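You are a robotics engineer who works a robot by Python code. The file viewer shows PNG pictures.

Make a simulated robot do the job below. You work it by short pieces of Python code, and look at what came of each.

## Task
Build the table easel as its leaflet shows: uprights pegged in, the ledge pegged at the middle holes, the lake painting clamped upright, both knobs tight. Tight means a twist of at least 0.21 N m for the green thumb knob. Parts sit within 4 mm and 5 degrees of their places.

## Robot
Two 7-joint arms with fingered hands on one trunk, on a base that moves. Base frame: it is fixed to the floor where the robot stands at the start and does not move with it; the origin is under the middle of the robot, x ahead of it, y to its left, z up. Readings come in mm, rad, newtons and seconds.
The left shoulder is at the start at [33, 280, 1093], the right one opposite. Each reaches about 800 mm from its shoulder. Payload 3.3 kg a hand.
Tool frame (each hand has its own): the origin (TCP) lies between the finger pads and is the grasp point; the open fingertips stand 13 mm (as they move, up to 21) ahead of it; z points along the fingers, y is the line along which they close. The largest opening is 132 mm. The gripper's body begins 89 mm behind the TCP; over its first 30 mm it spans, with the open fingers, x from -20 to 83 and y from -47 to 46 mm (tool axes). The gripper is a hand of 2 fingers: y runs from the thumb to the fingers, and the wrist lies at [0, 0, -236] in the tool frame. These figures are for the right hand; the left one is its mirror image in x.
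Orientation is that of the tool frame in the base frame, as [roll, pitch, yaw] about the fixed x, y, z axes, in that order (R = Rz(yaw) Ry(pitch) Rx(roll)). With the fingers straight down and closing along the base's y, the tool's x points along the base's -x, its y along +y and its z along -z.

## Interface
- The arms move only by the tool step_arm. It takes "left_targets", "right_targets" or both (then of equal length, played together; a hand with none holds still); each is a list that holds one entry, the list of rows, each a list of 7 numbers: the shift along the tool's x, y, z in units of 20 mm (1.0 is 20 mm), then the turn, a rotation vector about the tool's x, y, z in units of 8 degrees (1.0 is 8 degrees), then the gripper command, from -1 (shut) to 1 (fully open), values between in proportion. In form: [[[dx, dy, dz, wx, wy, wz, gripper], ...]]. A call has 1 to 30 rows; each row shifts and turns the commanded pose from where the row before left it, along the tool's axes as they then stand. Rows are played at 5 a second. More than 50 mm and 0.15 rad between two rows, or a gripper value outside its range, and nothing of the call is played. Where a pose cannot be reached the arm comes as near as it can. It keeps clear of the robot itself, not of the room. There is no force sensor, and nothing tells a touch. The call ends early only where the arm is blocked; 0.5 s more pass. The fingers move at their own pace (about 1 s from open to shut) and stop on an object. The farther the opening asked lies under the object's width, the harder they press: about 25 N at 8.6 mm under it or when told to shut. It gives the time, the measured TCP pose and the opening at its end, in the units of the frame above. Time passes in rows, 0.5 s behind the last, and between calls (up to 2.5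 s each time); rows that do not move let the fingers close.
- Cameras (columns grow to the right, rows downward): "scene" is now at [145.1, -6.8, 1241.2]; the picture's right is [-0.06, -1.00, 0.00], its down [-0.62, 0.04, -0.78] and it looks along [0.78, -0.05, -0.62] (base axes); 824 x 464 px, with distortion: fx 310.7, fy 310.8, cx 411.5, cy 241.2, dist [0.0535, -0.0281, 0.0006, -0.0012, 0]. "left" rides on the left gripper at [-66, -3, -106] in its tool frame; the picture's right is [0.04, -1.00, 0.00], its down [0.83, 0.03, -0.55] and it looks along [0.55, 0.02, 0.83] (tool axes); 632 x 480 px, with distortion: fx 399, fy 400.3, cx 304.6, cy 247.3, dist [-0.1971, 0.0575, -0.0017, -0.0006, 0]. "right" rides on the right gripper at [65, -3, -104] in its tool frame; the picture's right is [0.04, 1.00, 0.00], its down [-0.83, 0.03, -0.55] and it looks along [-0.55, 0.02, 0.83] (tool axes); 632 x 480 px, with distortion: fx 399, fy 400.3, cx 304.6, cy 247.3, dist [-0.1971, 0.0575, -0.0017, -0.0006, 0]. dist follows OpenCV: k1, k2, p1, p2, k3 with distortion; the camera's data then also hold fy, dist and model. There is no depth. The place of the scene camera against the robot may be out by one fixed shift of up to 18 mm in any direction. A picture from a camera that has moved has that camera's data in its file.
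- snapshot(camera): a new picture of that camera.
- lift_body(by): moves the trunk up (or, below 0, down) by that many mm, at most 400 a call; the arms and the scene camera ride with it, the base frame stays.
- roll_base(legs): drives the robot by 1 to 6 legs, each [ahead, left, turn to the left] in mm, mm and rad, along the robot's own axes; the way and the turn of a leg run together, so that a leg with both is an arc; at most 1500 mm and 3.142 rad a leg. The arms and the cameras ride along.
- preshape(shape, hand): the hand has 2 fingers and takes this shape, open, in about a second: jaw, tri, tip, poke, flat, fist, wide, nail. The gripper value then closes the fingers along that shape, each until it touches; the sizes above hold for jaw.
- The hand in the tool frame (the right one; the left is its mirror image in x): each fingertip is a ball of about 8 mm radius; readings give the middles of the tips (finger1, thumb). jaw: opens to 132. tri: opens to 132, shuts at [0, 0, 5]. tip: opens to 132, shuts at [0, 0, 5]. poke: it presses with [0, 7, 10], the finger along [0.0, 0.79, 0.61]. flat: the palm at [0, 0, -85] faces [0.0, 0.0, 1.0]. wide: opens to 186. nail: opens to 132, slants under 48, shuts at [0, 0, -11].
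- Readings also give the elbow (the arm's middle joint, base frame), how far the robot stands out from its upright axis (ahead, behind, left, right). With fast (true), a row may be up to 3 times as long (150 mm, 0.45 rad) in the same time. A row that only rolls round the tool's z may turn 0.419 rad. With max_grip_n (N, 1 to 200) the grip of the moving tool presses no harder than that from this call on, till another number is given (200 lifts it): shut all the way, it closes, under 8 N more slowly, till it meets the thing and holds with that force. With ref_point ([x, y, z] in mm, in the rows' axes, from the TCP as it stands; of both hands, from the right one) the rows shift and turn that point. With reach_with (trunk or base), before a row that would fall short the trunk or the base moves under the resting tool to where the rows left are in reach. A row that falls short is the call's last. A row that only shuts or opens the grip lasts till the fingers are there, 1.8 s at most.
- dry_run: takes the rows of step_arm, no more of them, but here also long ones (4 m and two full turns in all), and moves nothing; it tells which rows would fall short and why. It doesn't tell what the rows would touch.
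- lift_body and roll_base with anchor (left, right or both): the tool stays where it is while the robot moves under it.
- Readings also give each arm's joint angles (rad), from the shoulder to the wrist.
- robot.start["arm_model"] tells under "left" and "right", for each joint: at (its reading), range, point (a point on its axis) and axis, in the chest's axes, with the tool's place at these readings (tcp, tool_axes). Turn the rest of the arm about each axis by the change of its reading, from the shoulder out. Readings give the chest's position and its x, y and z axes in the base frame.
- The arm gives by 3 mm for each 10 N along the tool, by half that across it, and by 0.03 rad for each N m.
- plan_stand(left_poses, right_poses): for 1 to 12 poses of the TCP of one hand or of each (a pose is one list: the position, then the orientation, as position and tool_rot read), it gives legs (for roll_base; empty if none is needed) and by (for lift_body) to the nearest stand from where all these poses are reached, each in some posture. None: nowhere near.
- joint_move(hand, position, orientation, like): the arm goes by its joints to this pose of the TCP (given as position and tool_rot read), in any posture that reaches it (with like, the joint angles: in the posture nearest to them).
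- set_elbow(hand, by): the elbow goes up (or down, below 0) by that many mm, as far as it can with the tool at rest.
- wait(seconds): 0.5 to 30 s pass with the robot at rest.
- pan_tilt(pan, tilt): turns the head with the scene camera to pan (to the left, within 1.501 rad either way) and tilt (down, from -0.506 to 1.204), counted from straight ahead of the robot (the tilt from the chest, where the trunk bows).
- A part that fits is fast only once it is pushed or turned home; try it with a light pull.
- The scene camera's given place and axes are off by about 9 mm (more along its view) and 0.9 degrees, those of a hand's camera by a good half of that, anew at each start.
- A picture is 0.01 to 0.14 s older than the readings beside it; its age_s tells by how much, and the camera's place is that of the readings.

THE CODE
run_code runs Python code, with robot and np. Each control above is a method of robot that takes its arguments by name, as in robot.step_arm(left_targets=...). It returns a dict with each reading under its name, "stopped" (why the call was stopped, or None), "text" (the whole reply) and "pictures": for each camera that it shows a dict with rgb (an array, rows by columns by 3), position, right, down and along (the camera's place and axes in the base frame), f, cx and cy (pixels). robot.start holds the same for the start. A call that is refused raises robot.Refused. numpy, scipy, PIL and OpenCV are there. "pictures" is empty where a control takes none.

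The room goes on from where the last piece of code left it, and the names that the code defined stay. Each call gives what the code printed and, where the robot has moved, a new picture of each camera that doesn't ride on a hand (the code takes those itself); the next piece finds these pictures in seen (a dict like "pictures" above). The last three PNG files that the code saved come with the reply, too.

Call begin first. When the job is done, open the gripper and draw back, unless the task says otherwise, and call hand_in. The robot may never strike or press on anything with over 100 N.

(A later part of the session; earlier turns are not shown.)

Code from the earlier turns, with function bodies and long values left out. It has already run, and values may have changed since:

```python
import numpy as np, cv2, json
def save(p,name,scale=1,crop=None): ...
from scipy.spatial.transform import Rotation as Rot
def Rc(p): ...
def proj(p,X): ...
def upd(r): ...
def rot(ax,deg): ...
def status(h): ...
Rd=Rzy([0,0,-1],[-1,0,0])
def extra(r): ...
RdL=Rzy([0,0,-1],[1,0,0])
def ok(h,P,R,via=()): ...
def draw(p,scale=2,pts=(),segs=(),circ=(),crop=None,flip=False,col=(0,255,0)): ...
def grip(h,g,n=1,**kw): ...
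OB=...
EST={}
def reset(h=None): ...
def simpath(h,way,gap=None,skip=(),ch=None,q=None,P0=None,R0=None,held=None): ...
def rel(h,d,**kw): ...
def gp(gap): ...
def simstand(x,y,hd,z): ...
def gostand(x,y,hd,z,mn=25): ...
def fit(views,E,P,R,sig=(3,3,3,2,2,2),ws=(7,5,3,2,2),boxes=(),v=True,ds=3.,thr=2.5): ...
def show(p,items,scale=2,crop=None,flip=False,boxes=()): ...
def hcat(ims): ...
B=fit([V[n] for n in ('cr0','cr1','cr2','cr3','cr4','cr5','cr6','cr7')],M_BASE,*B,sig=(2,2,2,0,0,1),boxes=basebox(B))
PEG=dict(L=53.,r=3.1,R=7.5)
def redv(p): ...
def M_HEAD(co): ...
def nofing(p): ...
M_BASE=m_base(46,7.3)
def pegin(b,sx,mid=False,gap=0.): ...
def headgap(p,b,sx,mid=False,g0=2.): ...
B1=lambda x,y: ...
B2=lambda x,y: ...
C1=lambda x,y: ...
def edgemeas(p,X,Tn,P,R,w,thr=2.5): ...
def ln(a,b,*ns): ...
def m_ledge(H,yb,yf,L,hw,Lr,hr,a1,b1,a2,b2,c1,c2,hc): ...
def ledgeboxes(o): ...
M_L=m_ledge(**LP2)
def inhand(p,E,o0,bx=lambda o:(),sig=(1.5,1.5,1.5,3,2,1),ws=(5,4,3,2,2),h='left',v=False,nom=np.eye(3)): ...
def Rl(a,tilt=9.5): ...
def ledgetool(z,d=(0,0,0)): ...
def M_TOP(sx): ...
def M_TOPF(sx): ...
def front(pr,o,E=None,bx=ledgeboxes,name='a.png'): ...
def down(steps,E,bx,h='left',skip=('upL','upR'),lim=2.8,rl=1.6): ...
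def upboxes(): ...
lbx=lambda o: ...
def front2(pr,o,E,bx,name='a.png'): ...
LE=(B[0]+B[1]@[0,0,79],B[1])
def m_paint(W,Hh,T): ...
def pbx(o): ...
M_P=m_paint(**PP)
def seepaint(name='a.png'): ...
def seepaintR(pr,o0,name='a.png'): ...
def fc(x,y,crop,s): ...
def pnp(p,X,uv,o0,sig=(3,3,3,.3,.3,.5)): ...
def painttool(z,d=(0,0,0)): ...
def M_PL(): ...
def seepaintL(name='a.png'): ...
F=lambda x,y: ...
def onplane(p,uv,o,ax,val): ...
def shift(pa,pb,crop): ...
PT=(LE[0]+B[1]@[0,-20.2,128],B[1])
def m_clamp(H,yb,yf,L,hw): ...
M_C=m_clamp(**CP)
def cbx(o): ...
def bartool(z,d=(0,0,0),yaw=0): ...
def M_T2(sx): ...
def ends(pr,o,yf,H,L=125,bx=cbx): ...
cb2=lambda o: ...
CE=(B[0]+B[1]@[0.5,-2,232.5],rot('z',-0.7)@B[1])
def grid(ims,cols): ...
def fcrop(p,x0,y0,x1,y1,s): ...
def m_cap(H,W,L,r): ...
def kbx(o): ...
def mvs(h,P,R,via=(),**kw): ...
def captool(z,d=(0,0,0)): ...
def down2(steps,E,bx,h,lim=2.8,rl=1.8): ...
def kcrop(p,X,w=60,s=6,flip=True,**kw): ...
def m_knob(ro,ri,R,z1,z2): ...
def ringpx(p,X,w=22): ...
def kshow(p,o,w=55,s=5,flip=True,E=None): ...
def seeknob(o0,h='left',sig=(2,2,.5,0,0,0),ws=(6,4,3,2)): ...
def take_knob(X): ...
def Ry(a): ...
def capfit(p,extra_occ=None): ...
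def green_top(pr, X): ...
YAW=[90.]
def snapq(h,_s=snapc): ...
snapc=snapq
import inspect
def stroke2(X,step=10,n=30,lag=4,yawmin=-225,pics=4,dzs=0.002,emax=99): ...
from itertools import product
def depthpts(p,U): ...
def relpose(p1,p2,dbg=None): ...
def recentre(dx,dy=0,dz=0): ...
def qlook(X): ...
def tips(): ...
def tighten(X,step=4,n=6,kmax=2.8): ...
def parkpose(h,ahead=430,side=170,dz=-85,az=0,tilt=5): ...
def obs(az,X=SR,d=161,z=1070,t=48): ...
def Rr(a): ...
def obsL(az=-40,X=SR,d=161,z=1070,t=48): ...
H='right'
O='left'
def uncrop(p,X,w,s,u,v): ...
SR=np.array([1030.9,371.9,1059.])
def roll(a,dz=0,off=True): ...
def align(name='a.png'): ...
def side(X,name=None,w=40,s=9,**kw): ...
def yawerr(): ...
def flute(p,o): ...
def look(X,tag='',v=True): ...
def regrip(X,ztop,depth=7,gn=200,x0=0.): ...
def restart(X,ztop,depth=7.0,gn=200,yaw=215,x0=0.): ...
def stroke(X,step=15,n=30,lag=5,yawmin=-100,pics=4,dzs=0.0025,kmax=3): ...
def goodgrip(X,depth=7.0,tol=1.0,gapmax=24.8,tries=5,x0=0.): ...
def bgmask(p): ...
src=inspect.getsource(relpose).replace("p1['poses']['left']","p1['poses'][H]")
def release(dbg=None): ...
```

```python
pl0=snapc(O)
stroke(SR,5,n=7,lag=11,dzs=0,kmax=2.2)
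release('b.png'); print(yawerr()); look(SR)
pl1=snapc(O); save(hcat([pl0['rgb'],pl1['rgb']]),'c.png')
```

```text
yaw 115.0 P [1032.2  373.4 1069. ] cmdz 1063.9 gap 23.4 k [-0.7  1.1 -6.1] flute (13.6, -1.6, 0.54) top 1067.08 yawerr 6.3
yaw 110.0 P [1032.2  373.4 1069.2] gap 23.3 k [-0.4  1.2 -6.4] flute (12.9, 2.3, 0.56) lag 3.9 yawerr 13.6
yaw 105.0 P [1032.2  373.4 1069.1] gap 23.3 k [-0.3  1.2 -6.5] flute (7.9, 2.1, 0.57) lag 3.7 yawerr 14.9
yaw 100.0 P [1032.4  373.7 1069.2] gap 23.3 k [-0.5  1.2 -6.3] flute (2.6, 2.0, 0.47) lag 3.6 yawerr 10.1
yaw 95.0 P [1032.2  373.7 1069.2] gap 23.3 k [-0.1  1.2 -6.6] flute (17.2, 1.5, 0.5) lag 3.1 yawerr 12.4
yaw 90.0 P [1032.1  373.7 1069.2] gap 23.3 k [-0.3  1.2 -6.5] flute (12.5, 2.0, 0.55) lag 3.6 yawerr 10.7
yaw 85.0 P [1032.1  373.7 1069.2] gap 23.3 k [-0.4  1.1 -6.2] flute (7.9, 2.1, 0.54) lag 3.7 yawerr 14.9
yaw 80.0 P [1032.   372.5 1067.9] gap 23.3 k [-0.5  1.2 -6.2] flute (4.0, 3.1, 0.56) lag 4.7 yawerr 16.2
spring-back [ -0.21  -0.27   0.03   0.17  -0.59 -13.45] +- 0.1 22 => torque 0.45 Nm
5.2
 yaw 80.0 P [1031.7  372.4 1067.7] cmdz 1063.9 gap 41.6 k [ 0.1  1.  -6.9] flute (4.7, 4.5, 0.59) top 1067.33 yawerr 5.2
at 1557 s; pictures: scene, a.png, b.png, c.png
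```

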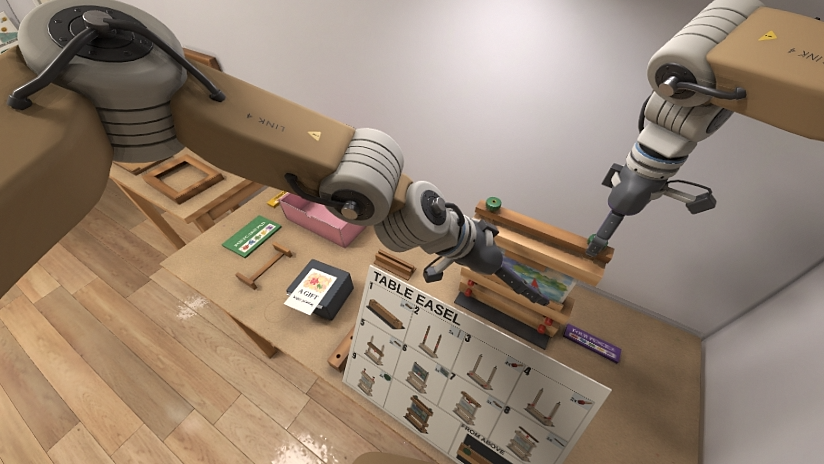

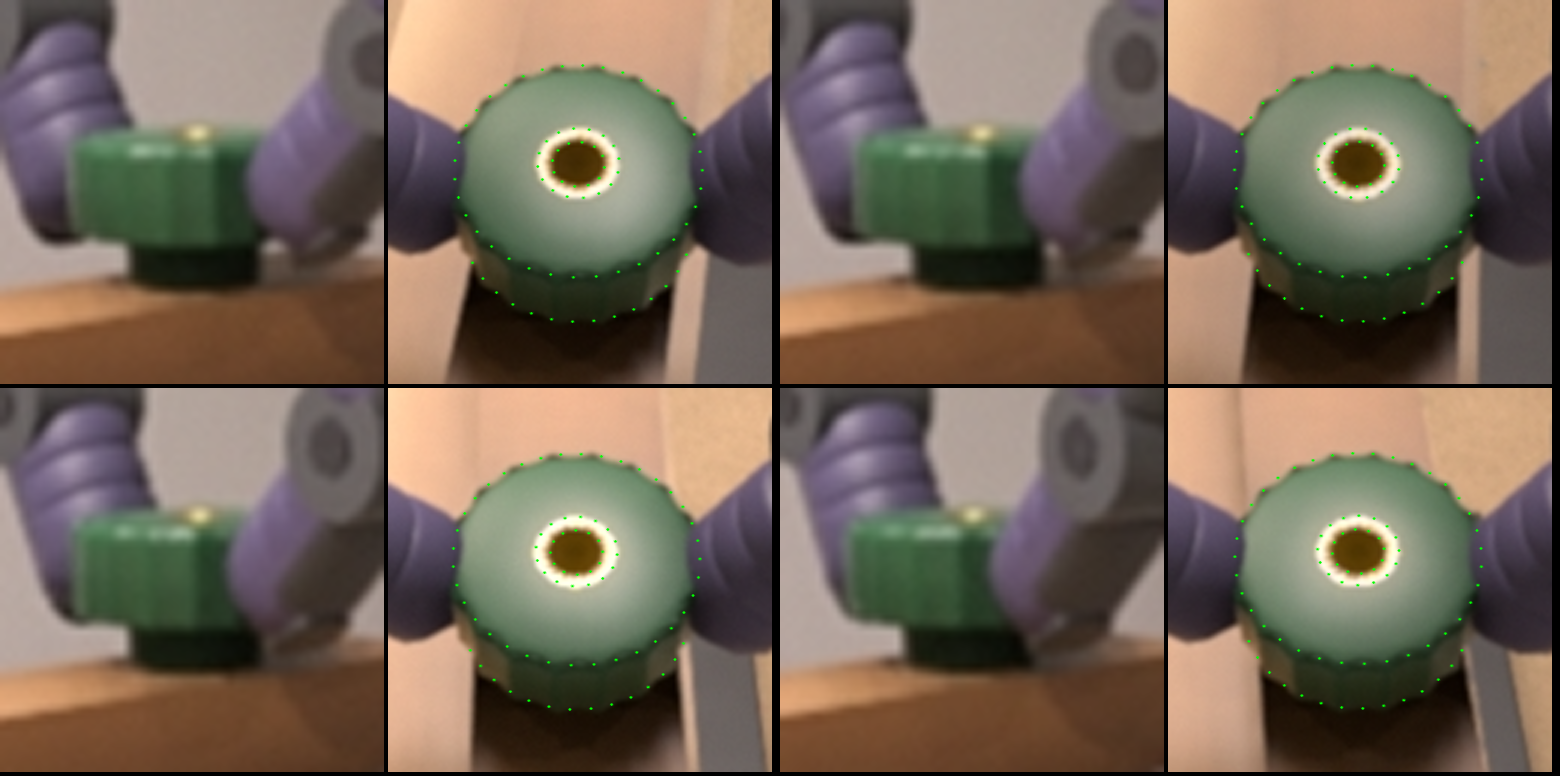

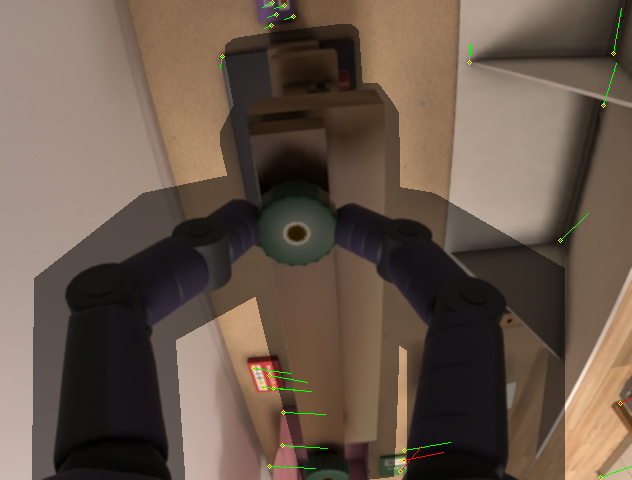

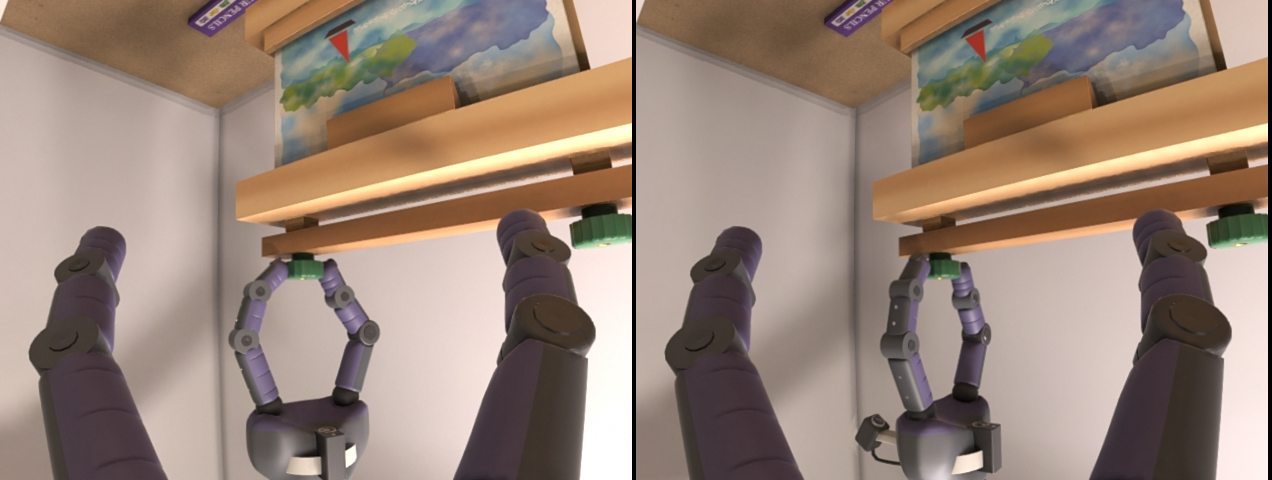

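```python
grip(H,gp(50)); rel(H,[0,0,50],filt=False,chk=False,v=False,step=10); roll(0-YAW[0],off=False); status(H)
OB['knobR']=(np.array([1032.5,371.8,1059.5]),np.eye(3),np.array([15,15,9.5]))
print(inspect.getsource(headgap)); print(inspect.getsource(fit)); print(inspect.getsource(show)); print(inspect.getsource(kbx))
for n in ('B','LE','PT','CE','KE'):
    v=globals()[n]; print(n,v[0].round(1),Rot.from_matrix(v[1]).as_euler('xyz',degrees=True).round(2))
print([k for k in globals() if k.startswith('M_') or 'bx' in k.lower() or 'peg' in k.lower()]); print(list(OB))
pl=snapc('left'); save(pl['rgb'][::-1,::-1],'a.png')
```

```text
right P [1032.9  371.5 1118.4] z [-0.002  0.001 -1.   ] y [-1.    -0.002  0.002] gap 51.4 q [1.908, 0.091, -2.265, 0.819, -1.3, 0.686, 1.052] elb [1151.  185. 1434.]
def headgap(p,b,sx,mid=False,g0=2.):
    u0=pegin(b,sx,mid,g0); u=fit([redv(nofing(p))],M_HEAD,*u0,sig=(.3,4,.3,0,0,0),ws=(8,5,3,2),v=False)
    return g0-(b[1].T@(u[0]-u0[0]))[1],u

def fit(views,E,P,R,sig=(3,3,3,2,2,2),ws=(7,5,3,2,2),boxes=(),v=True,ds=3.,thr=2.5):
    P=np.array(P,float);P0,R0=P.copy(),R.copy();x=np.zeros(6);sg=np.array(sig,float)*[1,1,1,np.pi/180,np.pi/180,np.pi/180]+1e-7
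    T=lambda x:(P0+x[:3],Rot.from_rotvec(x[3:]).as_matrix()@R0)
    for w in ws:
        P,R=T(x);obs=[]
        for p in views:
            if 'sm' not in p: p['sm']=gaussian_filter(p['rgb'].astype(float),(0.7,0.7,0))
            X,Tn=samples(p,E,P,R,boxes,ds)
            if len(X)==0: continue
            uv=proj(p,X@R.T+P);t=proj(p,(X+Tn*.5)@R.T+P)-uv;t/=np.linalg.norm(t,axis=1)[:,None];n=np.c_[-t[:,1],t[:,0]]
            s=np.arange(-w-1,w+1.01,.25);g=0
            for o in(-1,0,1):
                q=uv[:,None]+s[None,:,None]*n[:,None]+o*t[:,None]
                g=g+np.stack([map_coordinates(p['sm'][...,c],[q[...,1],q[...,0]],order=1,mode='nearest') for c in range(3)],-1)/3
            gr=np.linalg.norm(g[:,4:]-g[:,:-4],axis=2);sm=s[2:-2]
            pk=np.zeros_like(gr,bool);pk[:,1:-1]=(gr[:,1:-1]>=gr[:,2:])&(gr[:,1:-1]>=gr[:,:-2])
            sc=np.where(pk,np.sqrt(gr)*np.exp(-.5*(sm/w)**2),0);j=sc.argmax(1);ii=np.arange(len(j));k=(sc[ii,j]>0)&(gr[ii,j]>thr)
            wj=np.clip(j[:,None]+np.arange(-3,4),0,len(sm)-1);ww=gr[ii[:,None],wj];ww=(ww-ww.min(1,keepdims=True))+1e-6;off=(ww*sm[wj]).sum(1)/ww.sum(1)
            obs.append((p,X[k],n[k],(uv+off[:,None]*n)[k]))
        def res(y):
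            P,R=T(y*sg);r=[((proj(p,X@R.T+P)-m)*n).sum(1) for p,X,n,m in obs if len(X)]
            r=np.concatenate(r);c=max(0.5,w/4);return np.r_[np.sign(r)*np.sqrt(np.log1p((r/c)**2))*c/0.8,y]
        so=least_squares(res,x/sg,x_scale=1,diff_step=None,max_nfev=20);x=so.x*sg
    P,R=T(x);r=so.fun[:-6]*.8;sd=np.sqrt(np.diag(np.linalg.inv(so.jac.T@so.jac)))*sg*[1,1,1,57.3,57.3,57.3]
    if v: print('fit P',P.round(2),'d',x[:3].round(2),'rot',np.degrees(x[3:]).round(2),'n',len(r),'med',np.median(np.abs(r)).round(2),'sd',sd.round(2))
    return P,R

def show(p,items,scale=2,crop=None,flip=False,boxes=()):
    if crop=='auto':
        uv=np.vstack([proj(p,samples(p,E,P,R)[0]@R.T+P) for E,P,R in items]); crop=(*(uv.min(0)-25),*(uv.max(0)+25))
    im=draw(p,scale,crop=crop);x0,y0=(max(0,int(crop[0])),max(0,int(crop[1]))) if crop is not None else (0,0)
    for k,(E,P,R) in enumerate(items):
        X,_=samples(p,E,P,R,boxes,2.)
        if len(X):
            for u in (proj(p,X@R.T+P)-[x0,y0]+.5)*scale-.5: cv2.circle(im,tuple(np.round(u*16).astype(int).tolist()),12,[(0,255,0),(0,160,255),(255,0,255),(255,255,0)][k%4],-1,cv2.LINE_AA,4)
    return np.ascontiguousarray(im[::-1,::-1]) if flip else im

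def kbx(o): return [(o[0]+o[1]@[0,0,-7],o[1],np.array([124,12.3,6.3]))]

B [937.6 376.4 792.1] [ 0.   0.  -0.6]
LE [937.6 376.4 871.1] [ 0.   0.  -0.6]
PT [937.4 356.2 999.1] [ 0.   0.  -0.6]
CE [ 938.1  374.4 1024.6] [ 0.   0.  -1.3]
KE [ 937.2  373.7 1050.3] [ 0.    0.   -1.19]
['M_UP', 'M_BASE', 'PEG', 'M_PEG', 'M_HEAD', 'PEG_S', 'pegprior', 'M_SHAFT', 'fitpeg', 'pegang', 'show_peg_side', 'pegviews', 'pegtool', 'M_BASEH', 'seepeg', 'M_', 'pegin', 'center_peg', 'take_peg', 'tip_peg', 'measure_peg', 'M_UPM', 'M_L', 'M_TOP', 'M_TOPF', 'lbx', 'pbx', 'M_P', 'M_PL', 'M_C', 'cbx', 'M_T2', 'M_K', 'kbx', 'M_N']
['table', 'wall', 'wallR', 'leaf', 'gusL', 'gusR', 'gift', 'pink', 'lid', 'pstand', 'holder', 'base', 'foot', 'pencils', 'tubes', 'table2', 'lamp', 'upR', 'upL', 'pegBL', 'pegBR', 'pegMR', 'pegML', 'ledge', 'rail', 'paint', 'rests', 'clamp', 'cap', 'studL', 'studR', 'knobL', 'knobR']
at 1562 s; pictures: scene, a.png
```

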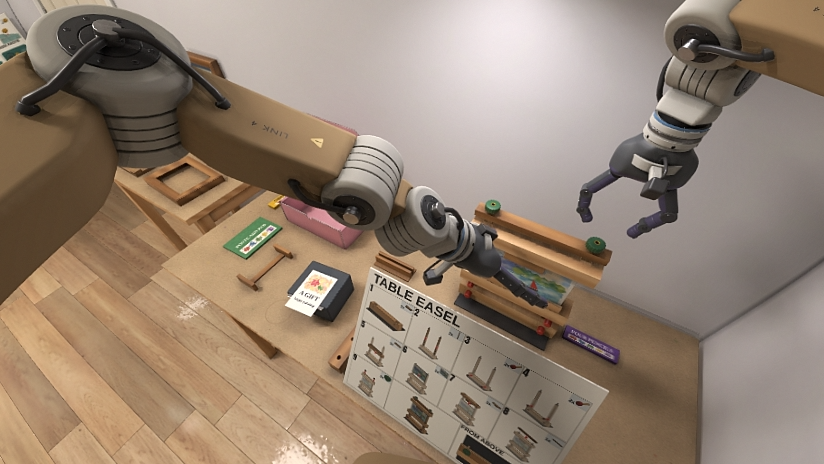

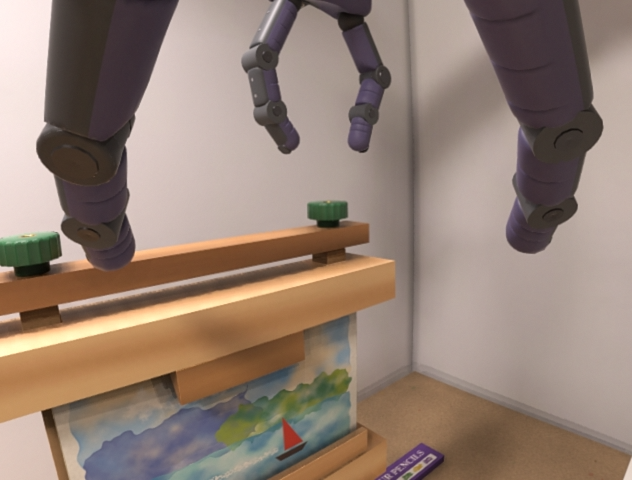

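```python
grip('right',1)
cands=[('left',[900,265,1040],rot('z',-20)@rot('x',8)@RdL),('left',[880,275,960],rot('z',-30)@rot('x',5)@RdL),('left',[760,310,900],rot('z',-75)@rot('x',15)@RdL),
 ('right',[1140,310,1090],rot('z',60)@Rd),('right',[1130,310,920],rot('z',70)@rot('x',12)@Rd),('right',[1130,320,900],rot('z',80)@rot('x',12)@Rd)]
for h,P,R in cands:
    via=[([P[0],P[1],1110],R)] if h=='right' else []
    print(h,P,ok(h,P,R,via=via)[1][:100].split('\n')[0],simpath(h,via+[(P,R)]))
```

```text
left [900, 265, 1040] left hand would fall short: row 3 (row 3: the arm would meet the robot's body; short by 13.0 mm and  {'hand': [('clamp', 38.2, 9), ('knobL', 51.5, 9), ('cap', 54.1, 9)], 'arm': [('lamp', 163.0, 12), ('leaf', 186.1, 14)], 'err': np.float64(127.6), 'margin': np.float64(0.0), 'q': array([ 1.698, -0.401, -2.066,  0.76 , -1.358,  0.575,  0.508])}
left [880, 275, 960] left hand would fall short: row 3 (row 3: the arm would meet the robot's body; short by 44.0 mm and  {'hand': [('clamp', 18.7, 14), ('paint', 35.6, 9), ('leaf', 41.9, 3)], 'arm': [('knobL', 137.1, 14), ('leaf', 139.2, 14)], 'err': np.float64(100.9), 'margin': np.float64(0.0), 'q': array([ 1.635, -0.401, -2.566,  0.833, -0.454,  0.558,  0.79 ])}
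left [760, 310, 900] left hand would fall short: row 4, 5 (row 4: joint 3 at its end (1 is at the shoulder); short by 13. {'hand': [('clamp', -7.8, 9), ('paint', 18.2, 9), ('upL', 25.3, 9)], 'arm': [('leaf', 111.0, 14), ('knobL', 130.3, 14)], 'err': np.float64(73.0), 'margin': np.float64(-0.27), 'q': array([ 1.376, -0.213, -2.566,  0.435, -0.275,  0.875, -0.142])}
right [1140, 310, 1090] every row is in reach {'hand': [('knobR', 44.6, 0), ('cap', 50.2, 0), ('studR', 62.2, 0)], 'arm': [('wallR', 23.4, 7), ('lamp', 68.8, 12)], 'err': np.float64(0.0), 'margin': np.float64(0.19), 'q': array([ 2.081,  0.571, -2.299,  1.634, -1.11 ,  0.394,  0.3  ])}
right [1130, 310, 920] every row is in reach {'hand': [('knobR', 48.0, 0), ('cap', 50.9, 0), ('clamp', 51.2, 24)], 'arm': [('wallR', -33.1, 7), ('lamp', 69.0, 12)], 'err': np.float64(0.0), 'margin': np.float64(0.19), 'q': array([ 1.631,  0.683, -2.322,  1.559, -0.647,  0.05 ,  0.016])}
right [1130, 320, 900] every row is in reach {'hand': [('knobR', 47.9, 0), ('clamp', 48.2, 24), ('cap', 50.9, 0)], 'arm': [('wallR', -23.0, 7), ('lamp', 68.7, 12)], 'err': np.float64(0.0), 'margin': np.float64(0.2), 'q': array([ 1.582,  0.623, -2.368,  1.415, -0.578,  0.158, -0.182])}
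at 1563 s; pictures: scene
```

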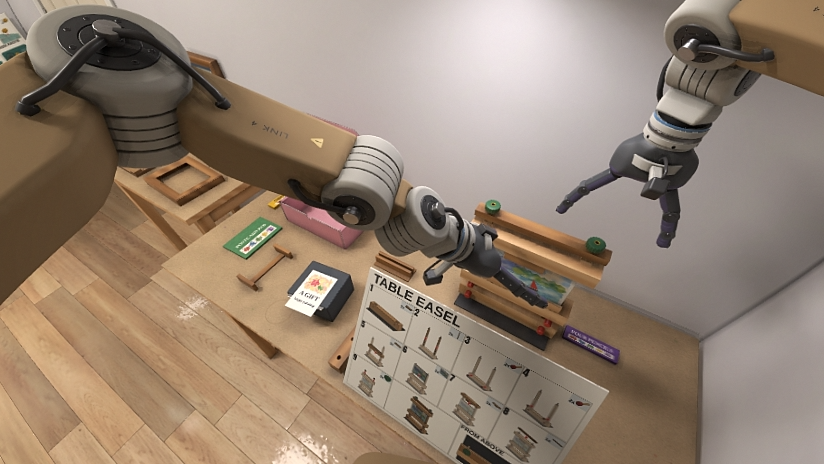

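```python
PL,RL=parkpose('left',400,130,-235,-20,5); mvs('left',PL,RL,via=[(EST['left'][0]+[-20,-20,50],EST['left'][1])])
PR,RR=parkpose('right',430,190,-250,0,8); mvs('right',PR,RR,g=gp(60))
r=upd(robot.lift_body(by=-110,anchor='both')); extra(r); reset()
print(simstand(790,-205,95,1260))
```

```text
left at [ 727.7  133.3 1117.6] dev [ 0.5 -1.3 -0.9] [ 0. -8. -0.] gap 132.1 q [ 2.07  0.19 -2.04  1.77 -1.11  0.31  1.22] arm [('lamp', 182.6, 12)]
right at [1019.1  271.4 1117.1] dev [ 1.5 -1.2  4.9] [ 1.  3. -0.] gap 64.6 q [ 1.95  0.39 -1.94  1.76 -1.25  0.16  1.36] arm [('wallR', 67.3, 0)]
[('r:wallR', 66.7, 36), ('r:knobR', 83.1, 9), ('r:lamp', 93.0, 46), ('r:knobL', 93.7, 9)]
at 1570 s; pictures: scene
```

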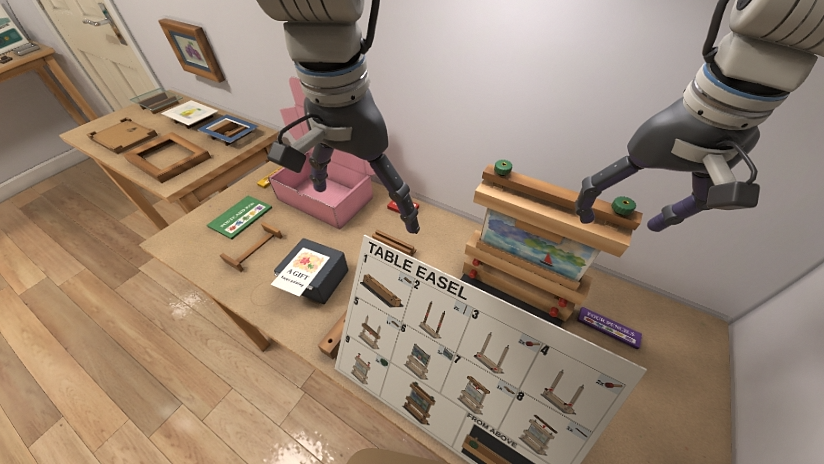

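```python
gostand(790,-205,95,1260)
cands=[([945,265,1075],Rd),([945,275,1000],Rd),([1085,285,930],Rr(50)),([1090,290,880],Rr(60)),([900,268,900],Rr(60)),([980,268,900],Rr(60))]
for P,R in cands:
    via=[([P[0],P[1],1110],R)]
    print(P,ok('right',P,R,via=via)[1][:100].split('\n')[0],simpath('right',via+[(P,R)]))
```

```text
[('r:wallR', 66.7, 36), ('r:knobR', 83.1, 9), ('r:lamp', 93.0, 46), ('r:knobL', 93.7, 9)]
base (array([ 787.862, -203.607]), np.float64(94.24248476985576)) chest [ 788.544 -197.453 1259.2  ]
L [ 627.586  182.36  1116.7  ] R [ 945.16   237.227 1116.1  ]
[945, 265, 1075] every row is in reach {'hand': [('clamp', 74.6, 9), ('knobR', 87.2, 12), ('cap', 88.4, 9)], 'arm': [('lamp', 76.4, 12), ('wallR', 216.8, 7)], 'err': np.float64(0.0), 'margin': np.float64(0.01), 'q': array([ 2.072,  0.206, -2.016,  1.272, -1.399,  0.554,  1.084])}
[945, 275, 1000] every row is in reach {'hand': [('clamp', 48.1, 13), ('cap', 67.0, 24), ('paint', 67.3, 11)], 'arm': [('lamp', 72.5, 12), ('knobR', 149.9, 14)], 'err': np.float64(0.0), 'margin': np.float64(0.01), 'q': array([ 1.909,  0.21 , -2.046,  1.259, -1.282,  0.426,  1.113])}
[1085, 285, 930] every row is in reach {'hand': [('clamp', 18.6, 24), ('cap', 40.9, 24), ('knobR', 41.0, 24)], 'arm': [('knobR', 76.7, 14), ('cap', 89.1, 14)], 'err': np.float64(0.0), 'margin': np.float64(0.08), 'q': array([ 1.853,  0.5  , -2.286,  1.315, -1.057,  0.371,  0.032])}
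[1090, 290, 880] every row is in reach {'hand': [('clamp', 15.1, 26), ('cap', 35.1, 32), ('knobR', 35.9, 33)], 'arm': [('knobR', 42.3, 14), ('cap', 49.0, 14)], 'err': np.float64(0.0), 'margin': np.float64(0.08), 'q': array([ 1.734,  0.464, -2.334,  1.211, -0.947,  0.357, -0.158])}
[900, 268, 900] every row is in reach {'hand': [('clamp', 4.3, 15), ('paint', 21.0, 15), ('cap', 29.5, 15)], 'arm': [('knobL', 72.2, 14), ('cap', 77.0, 14)], 'err': np.float64(0.0), 'margin': np.float64(0.08), 'q': array([ 1.743,  0.036, -2.239,  1.171, -1.003,  0.394,  0.227])}
[980, 268, 900] every row is in reach {'hand': [('clamp', 2.4, 15), ('paint', 20.1, 15), ('knobR', 26.3, 15)], 'arm': [('knobR', 67.6, 14), ('cap', 75.8, 14)], 'err': np.float64(0.0), 'margin': np.float64(0.08), 'q': array([ 1.773,  0.276, -2.241,  1.34 , -1.001,  0.312,  0.125])}
at 1573 s; pictures: scene
```

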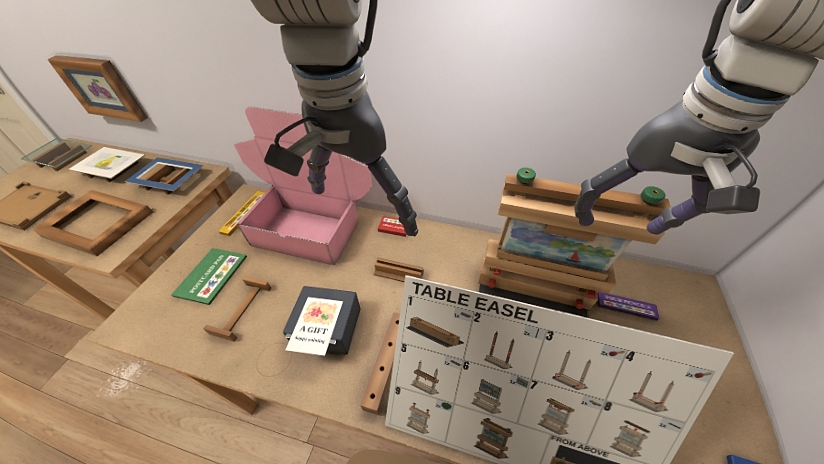

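```python
grip('right',1)
mvs('right',[940,255,1075],Rd,via=[([942,250,1100],Rd)]); f1=snapc('right')
print(simpath('right',[([938,272,985],Rd)]))
mvs('right',[938,272,985],Rd,step=15); f2=snapc('right')
save(draw(f1,2,flip=True),'a.png'); save(draw(f2,2,flip=True),'b.png')
```

```text
right at [ 940.5  257.9 1072.1] dev [ 0.5  2.9 -2.9] [ 0. -7.  6.] gap 131.7 q [ 2.16  0.2  -2.15  1.41 -1.23  0.62  1.23] arm [('lamp', 113.5, 12)]
{'hand': [('clamp', 50.3, 14), ('cap', 59.2, 24), ('paint', 68.9, 12)], 'arm': [('lamp', 123.5, 12), ('knobR', 141.7, 14)], 'err': np.float64(0.0), 'margin': np.float64(0.26), 'q': array([ 1.953,  0.172, -2.205,  1.326, -1.1  ,  0.486,  1.233])}
right at [937.8 271.6 987.2] dev [-0.2 -0.4  2.2] [ 0.  6. -2.] gap 131.7 q [ 1.96  0.19 -2.17  1.35 -1.12  0.47  1.24] arm [('knobR', 146.0, 14)]
at 1578 s; pictures: scene, a.png, b.png
```

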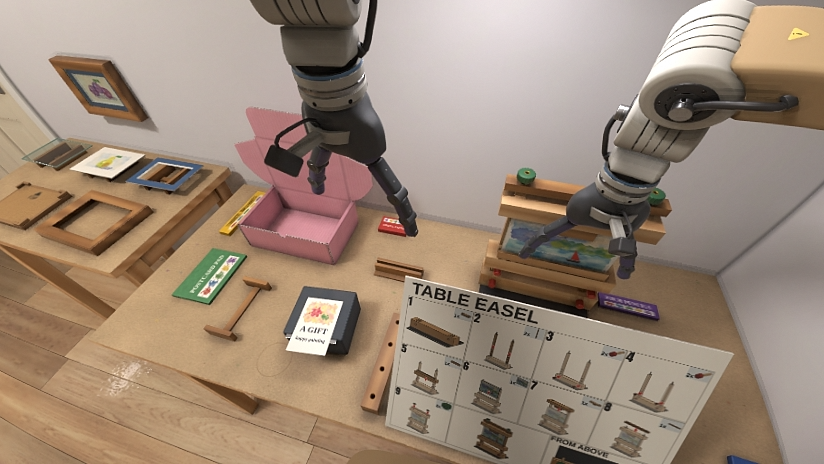

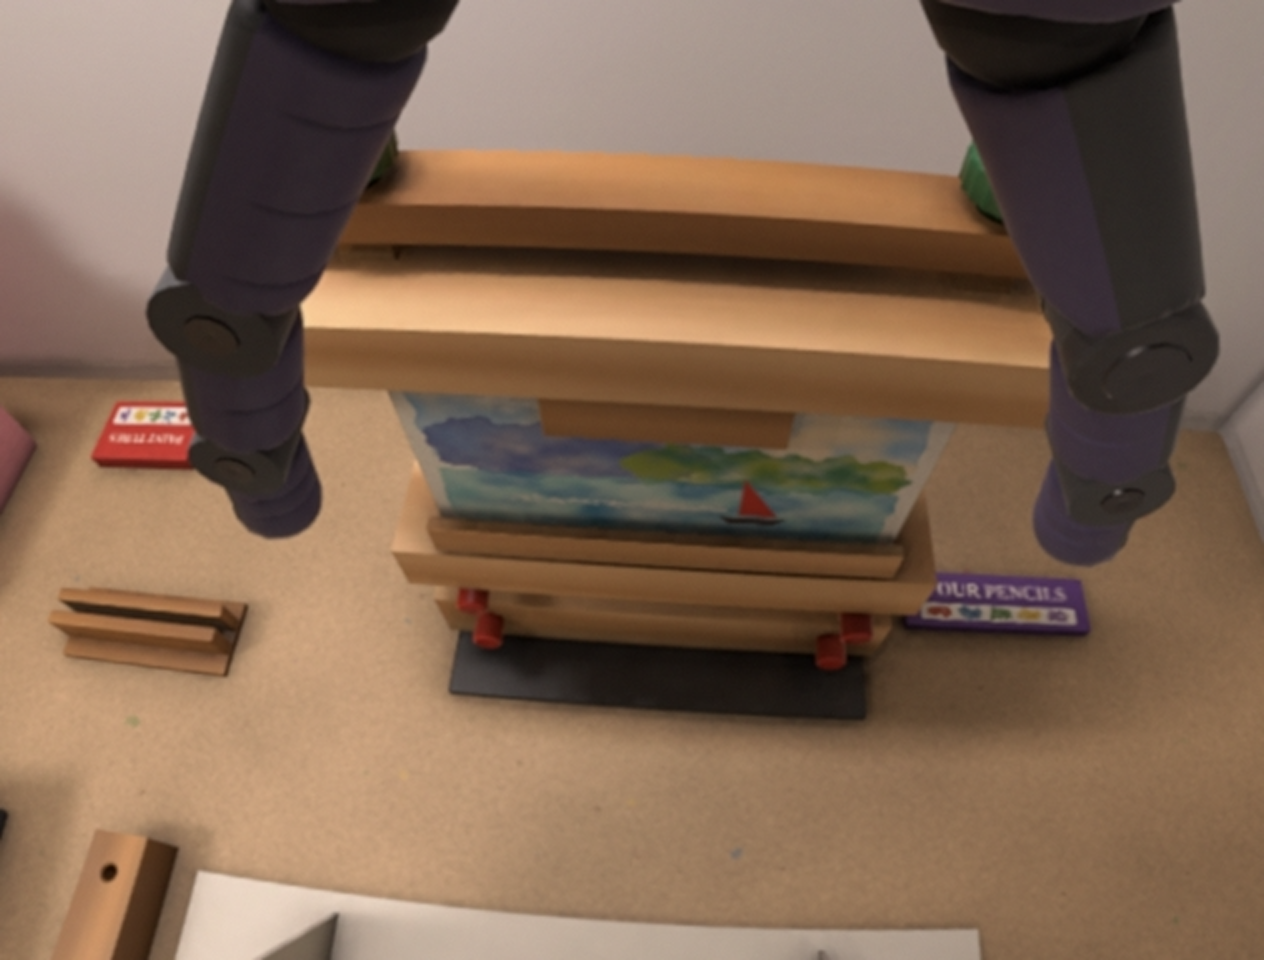

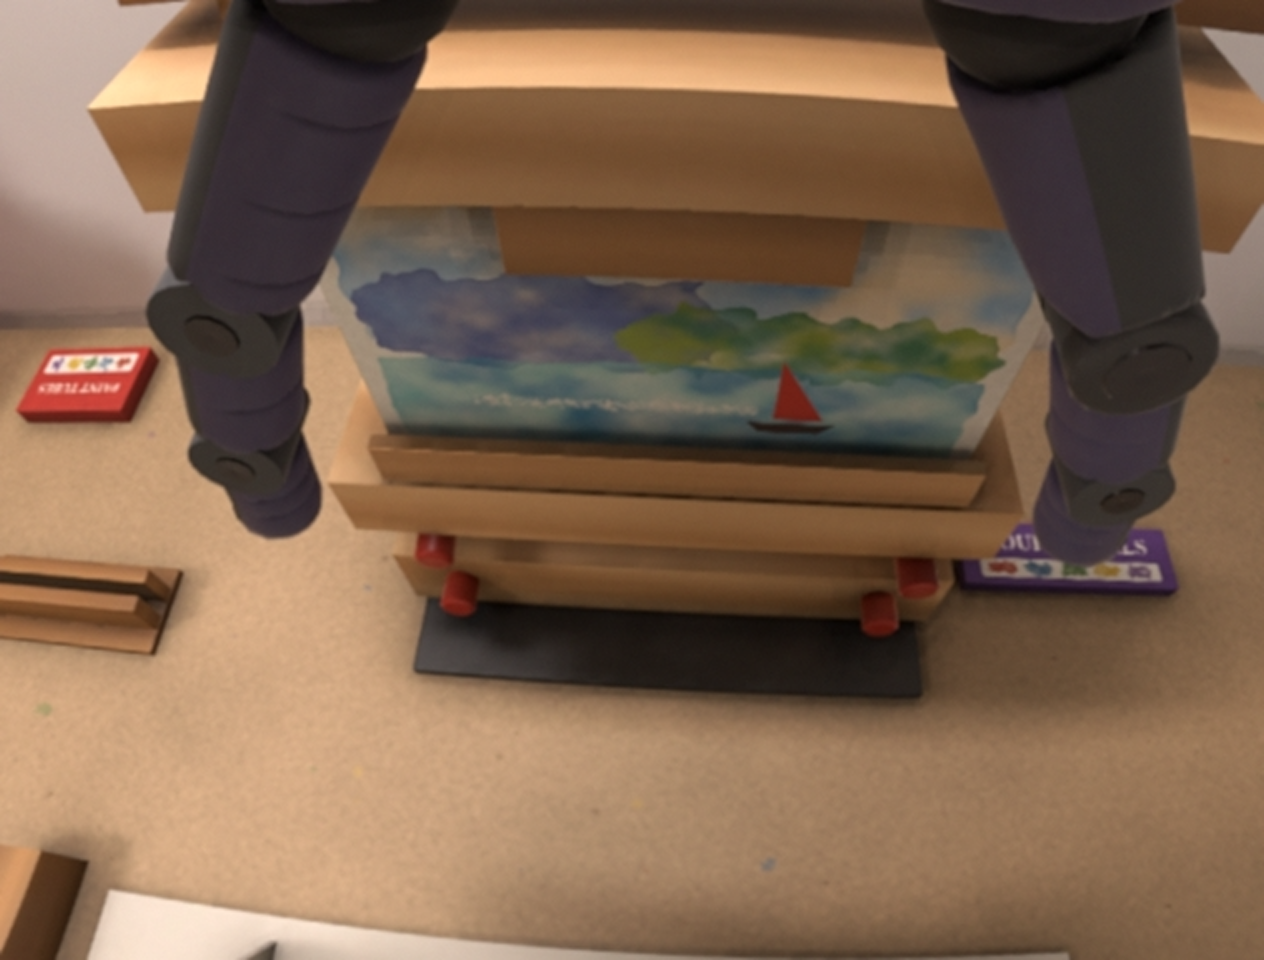

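```python
def relto(b,o): return (b[1].T@(o[0]-b[0])).round(1),Rot.from_matrix(b[1].T@o[1]).as_euler('xyz',degrees=True).round(1)
for f in (f1,f2):
    occ=lbx(LE)+cbx(CE)+pbx(PT)
    b=fit([f],M_BASE,*B,sig=(4,4,1,.3,.3,2),ws=(7,5,3,2,2),boxes=occ)
    T=lambda o:(b[0]+b[1]@B[1].T@(o[0]-B[0]),b[1]@B[1].T@o[1])
    le=fit([f],M_L,*T(LE),sig=(2,2,2,1,1,1),ws=(5,3,2,2),boxes=occ)
    pt=fit([f],M_P,*T(PT),sig=(4,1,1,.5,.5,.5),ws=(6,4,3,2),boxes=occ)
    ce=fit([f],M_C,*T(CE),sig=(2,2,2,1,1,1),ws=(6,4,3,2),boxes=occ)
    print('ledge',relto(b,le),'painting',relto(b,pt),'clamp',relto(b,ce))
    us=[]
    for sx in (-1,1):
        for mid in (False,True):
            g,u=headgap(f,b,sx,mid); us.append((M_HEAD,*u)); print(sx,mid,round(g,1))
save(show(f2,[(M_BASE,*b),(M_L,*le),(M_P,*pt),(M_C,*ce)],2,flip=True,boxes=occ),'a.png')
c=[proj(f2,pegin(b,sx,True)[0])[0] for sx in(-1,1)]
save(hcat([show(f2,us,8,flip=True,crop=(u[0]-35,u[1]-45,u[0]+35,u[1]+25)) for u in c]),'b.png')
```

```text
fit P [936.71 379.52 791.02] d [-0.88  3.08 -1.12] rot [ 0.27 -0.1  -0.62] n 392 med 0.38 sd [0.28 0.2  0.47 0.18 0.26 0.12]
fit P [936.91 378.25 865.4 ] d [ 0.34 -0.9  -4.62] rot [-2.34  0.09 -0.12] n 276 med 0.25 sd [0.4  0.29 0.6  0.17 0.53 0.27]
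fit P [936.81 357.67 997.92] d [ 0.89 -0.69 -0.  ] rot [ 0.   -0.05 -0.  ] n 61 med 0.09 sd [0.55 0.36 1.   0.29 0.21 0.5 ]
fit P [ 934.14  374.51 1025.51] d [-2.62 -1.92  2.  ] rot [-0.49 -0.04  0.46] n 222 med 0.1 sd [0.43 0.26 0.27 0.13 0.27 0.25]
ledge (array([ 0.4, -0.9, 74.4]), array([-2.3,  0. , -0.1])) painting (array([  0.9, -20.9, 207. ]), array([ 0., -0., -0.])) clamp (array([ -2.1,  -4. , 234.5]), array([-0.5, -0.1, -0.2]))
-1 False 1.2
-1 True 6.5
1 False 1.2
1 True 7.2
fit P [937.57 378.15 791.98] d [-0.02  1.72 -0.16] rot [ 0.66  0.1  -0.62] n 416 med 0.45 sd [0.29 0.17 0.33 0.15 0.25 0.12]
fit P [937.88 376.74 867.13] d [ 0.19 -0.5  -3.85] rot [-2.97  0.14 -0.03] n 307 med 0.26 sd [0.48 0.33 0.58 0.16 0.43 0.27]
fit P [937.18 355.95 998.74] d [-0.29  0.39  0.01] rot [ 0.01 -0.36 -0.  ] n 48 med 0.12 sd [0.63 0.41 1.   0.29 0.23 0.5 ]
fit P [ 938.85  373.52 1025.48] d [0.45 0.07 1.03] rot [-0.8  -0.1   0.49] n 96 med 0.11 sd [1.08 0.97 0.88 0.52 0.3  0.45]
ledge (array([ 0.2, -0.5, 75.2]), array([-3. ,  0.1, -0. ])) painting (array([ -0.3, -19.8, 207. ]), array([ 0. , -0.4,  0. ])) clamp (array([  0.9,  -1.9, 233.5]), array([-0.8, -0.1, -0.2]))
-1 False 1.2
-1 True 5.1
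1 False 1.0
1 True 5.2
at 1578 s; pictures: a.png, b.png
```

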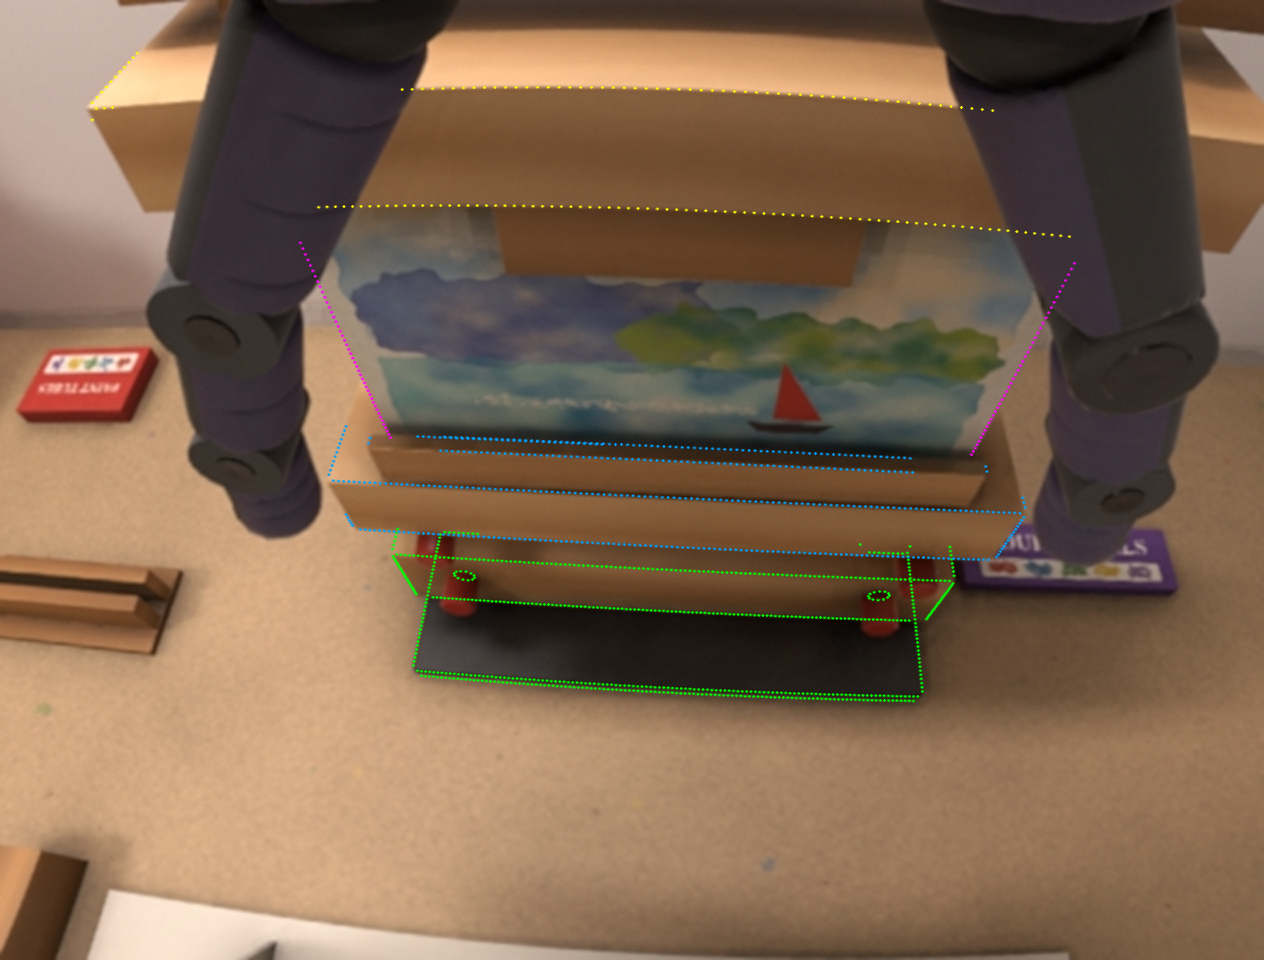

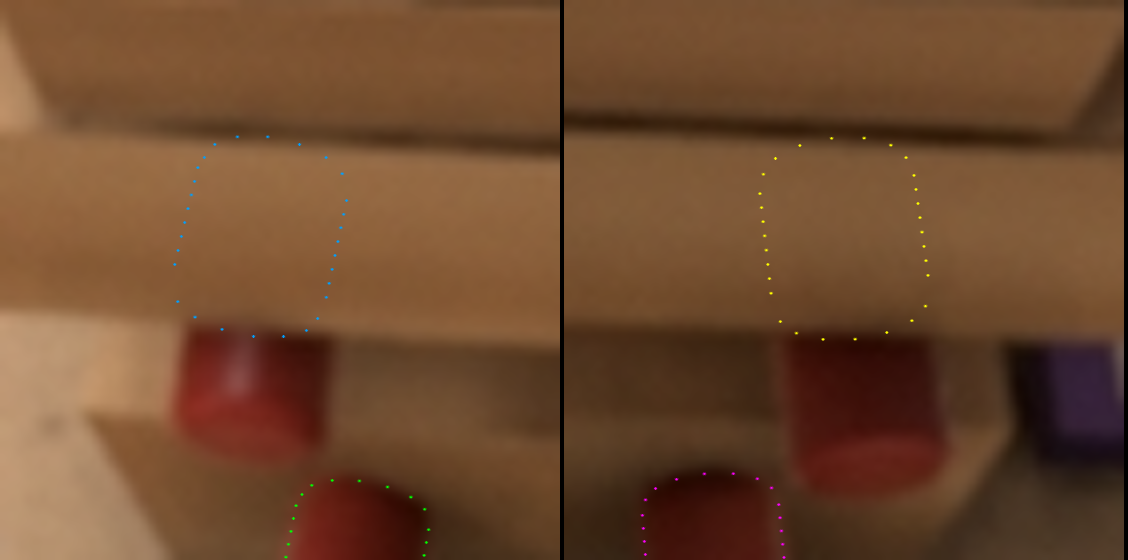

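```python
print(PEG)
for k in ('pegML','pegMR','pegBL','ledge','rail','upR'): print(k,OB[k][0].round(1),OB[k][2])
for f in (f1,f2):
    us=[]
    for sx in (-1,1):
        for g0 in (12,20,28):
            q=nofing(f); u0=pegin(b,sx,True,g0); u=fit([redv(q)],M_HEAD,*u0,sig=(.5,5,.5,0,0,0),ws=(8,5,3,2),v=False,boxes=ledgeboxes(LE))
            print(sx,g0,round(g0-(b[1].T@(u[0]-u0[0]))[1],1))
            if g0==20: us.append((M_HEAD,*u))
c=[proj(f2,pegin(b,sx,True,20)[0])[0] for sx in(-1,1)]
save(hcat([show(f2,us,8,flip=True,crop=(u[0]-35,u[1]-35,u[0]+35,u[1]+35)) for u in c]),'b.png')
for P,R in (([1125,325,930],Rr(75)),([1120,335,890],Rr(85)),([1125,335,860],rot('z',88)@rot('x',20)@Rd)):
    via=[([938,272,1085],Rd),([P[0],P[1]-30,1100],R)]
    print(P,ok('right',P,R,via=via)[1][:100].split('\n')[0],simpath('right',via+[(P,R)]))
```

```text
{'L': 51.7, 'r': 3.3, 'R': 7.7, 'H': 7.9}
pegML [842.  383.  829.5] [ 8.  31.   8.5]
pegMR [1032.   381.   829.5] [ 8.  31.   8.5]
pegBL [842. 345. 773.] [8. 9. 8.]
ledge [937.5 368.4 854.1] [125.  25.  17.]
rail [937.4 354.9 881.1] [104.  11.  10.]
upR [1032.   372.   913.5] [ 10.   10.  122.5]
-1 12 5.7
-1 20 17.0
-1 28 25.9
1 12 15.3
1 20 20.7
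1 28 26.4
-1 12 18.8
-1 20 18.9
-1 28 26.5
1 12 16.0
1 20 22.1
1 28 22.2
[1125, 325, 930] every row is in reach {'hand': [('clamp', 22.7, 24), ('cap', 28.7, 24), ('knobR', 40.2, 25)], 'arm': [('knobR', 78.5, 14), ('cap', 86.2, 14)], 'err': np.float64(0.0), 'margin': np.float64(0.0), 'q': array([ 1.835,  0.398, -2.526,  1.016, -0.903,  0.623, -0.508])}
[1120, 335, 890] every row is in reach {'hand': [('clamp', 13.8, 26), ('cap', 22.7, 26), ('knobR', 34.1, 9)], 'arm': [('knobR', 45.0, 14), ('cap', 48.5, 14)], 'err': np.float64(0.0), 'margin': np.float64(0.0), 'q': array([ 1.693,  0.334, -2.526,  0.84 , -0.86 ,  0.65 , -0.702])}
[1125, 335, 860] every row is in reach {'hand': [('knobR', 31.8, 9), ('cap', 34.4, 9), ('clamp', 49.0, 9)], 'arm': [('lamp', 97.9, 12), ('cap', 99.3, 13)], 'err': np.float64(0.0), 'margin': np.float64(0.0), 'q': array([ 1.513,  0.481, -2.46 ,  0.623, -0.565,  0.937, -0.818])}
at 1578 s; pictures: scene, b.png
```

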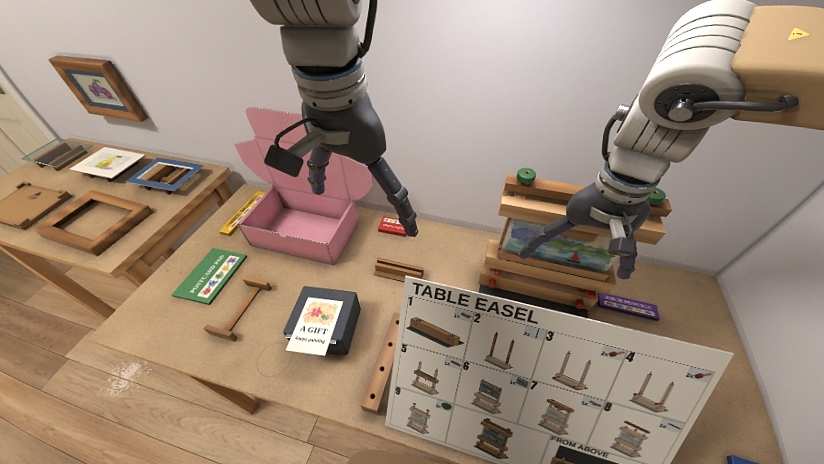

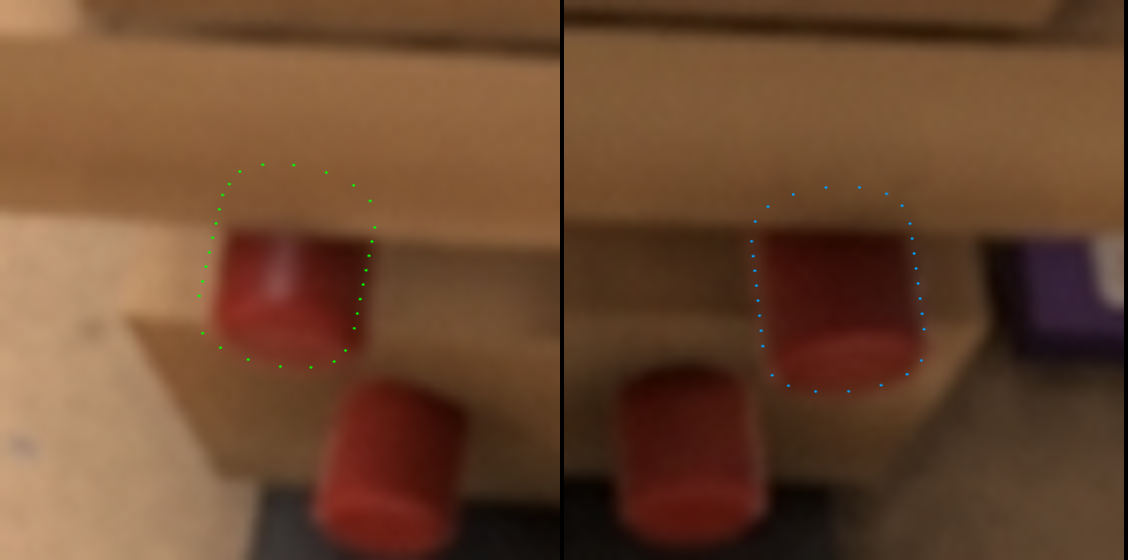

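```python
P,R=np.array([1130,325,870]),rot('z',80)@rot('x',25)@Rd
via=[([938,268,1090],Rd),([1080,270,1110],Rr(40)),([1130,300,1080],R)]
print(ok('right',P,R,via=via)[1][:100].split('\n')[0],simpath('right',via+[(P,R)]))
mvs('right',P,R,via=via,minh=15); s1=snapc('right'); save(draw(s1,2,flip=True),'a.png')
```

```text
every row is in reach {'hand': [('clamp', 51.8, 13), ('leaf', 56.1, 3), ('knobR', 65.8, 9)], 'arm': [('wallR', 79.9, 7), ('lamp', 90.3, 12)], 'err': np.float64(0.0), 'margin': np.float64(0.0), 'q': array([ 1.598,  0.651, -2.446,  0.889, -0.436,  0.816, -0.631])}
right at [1129.4  324.   869.6] dev [-0.6 -1.  -0.4] [-5.  2.  2.] gap 131.7 q [ 1.54  0.67 -2.21  0.84 -0.72  0.75 -0.86] arm [('wallR', 98.3, 14)]
at 1584 s; pictures: scene, a.png
```

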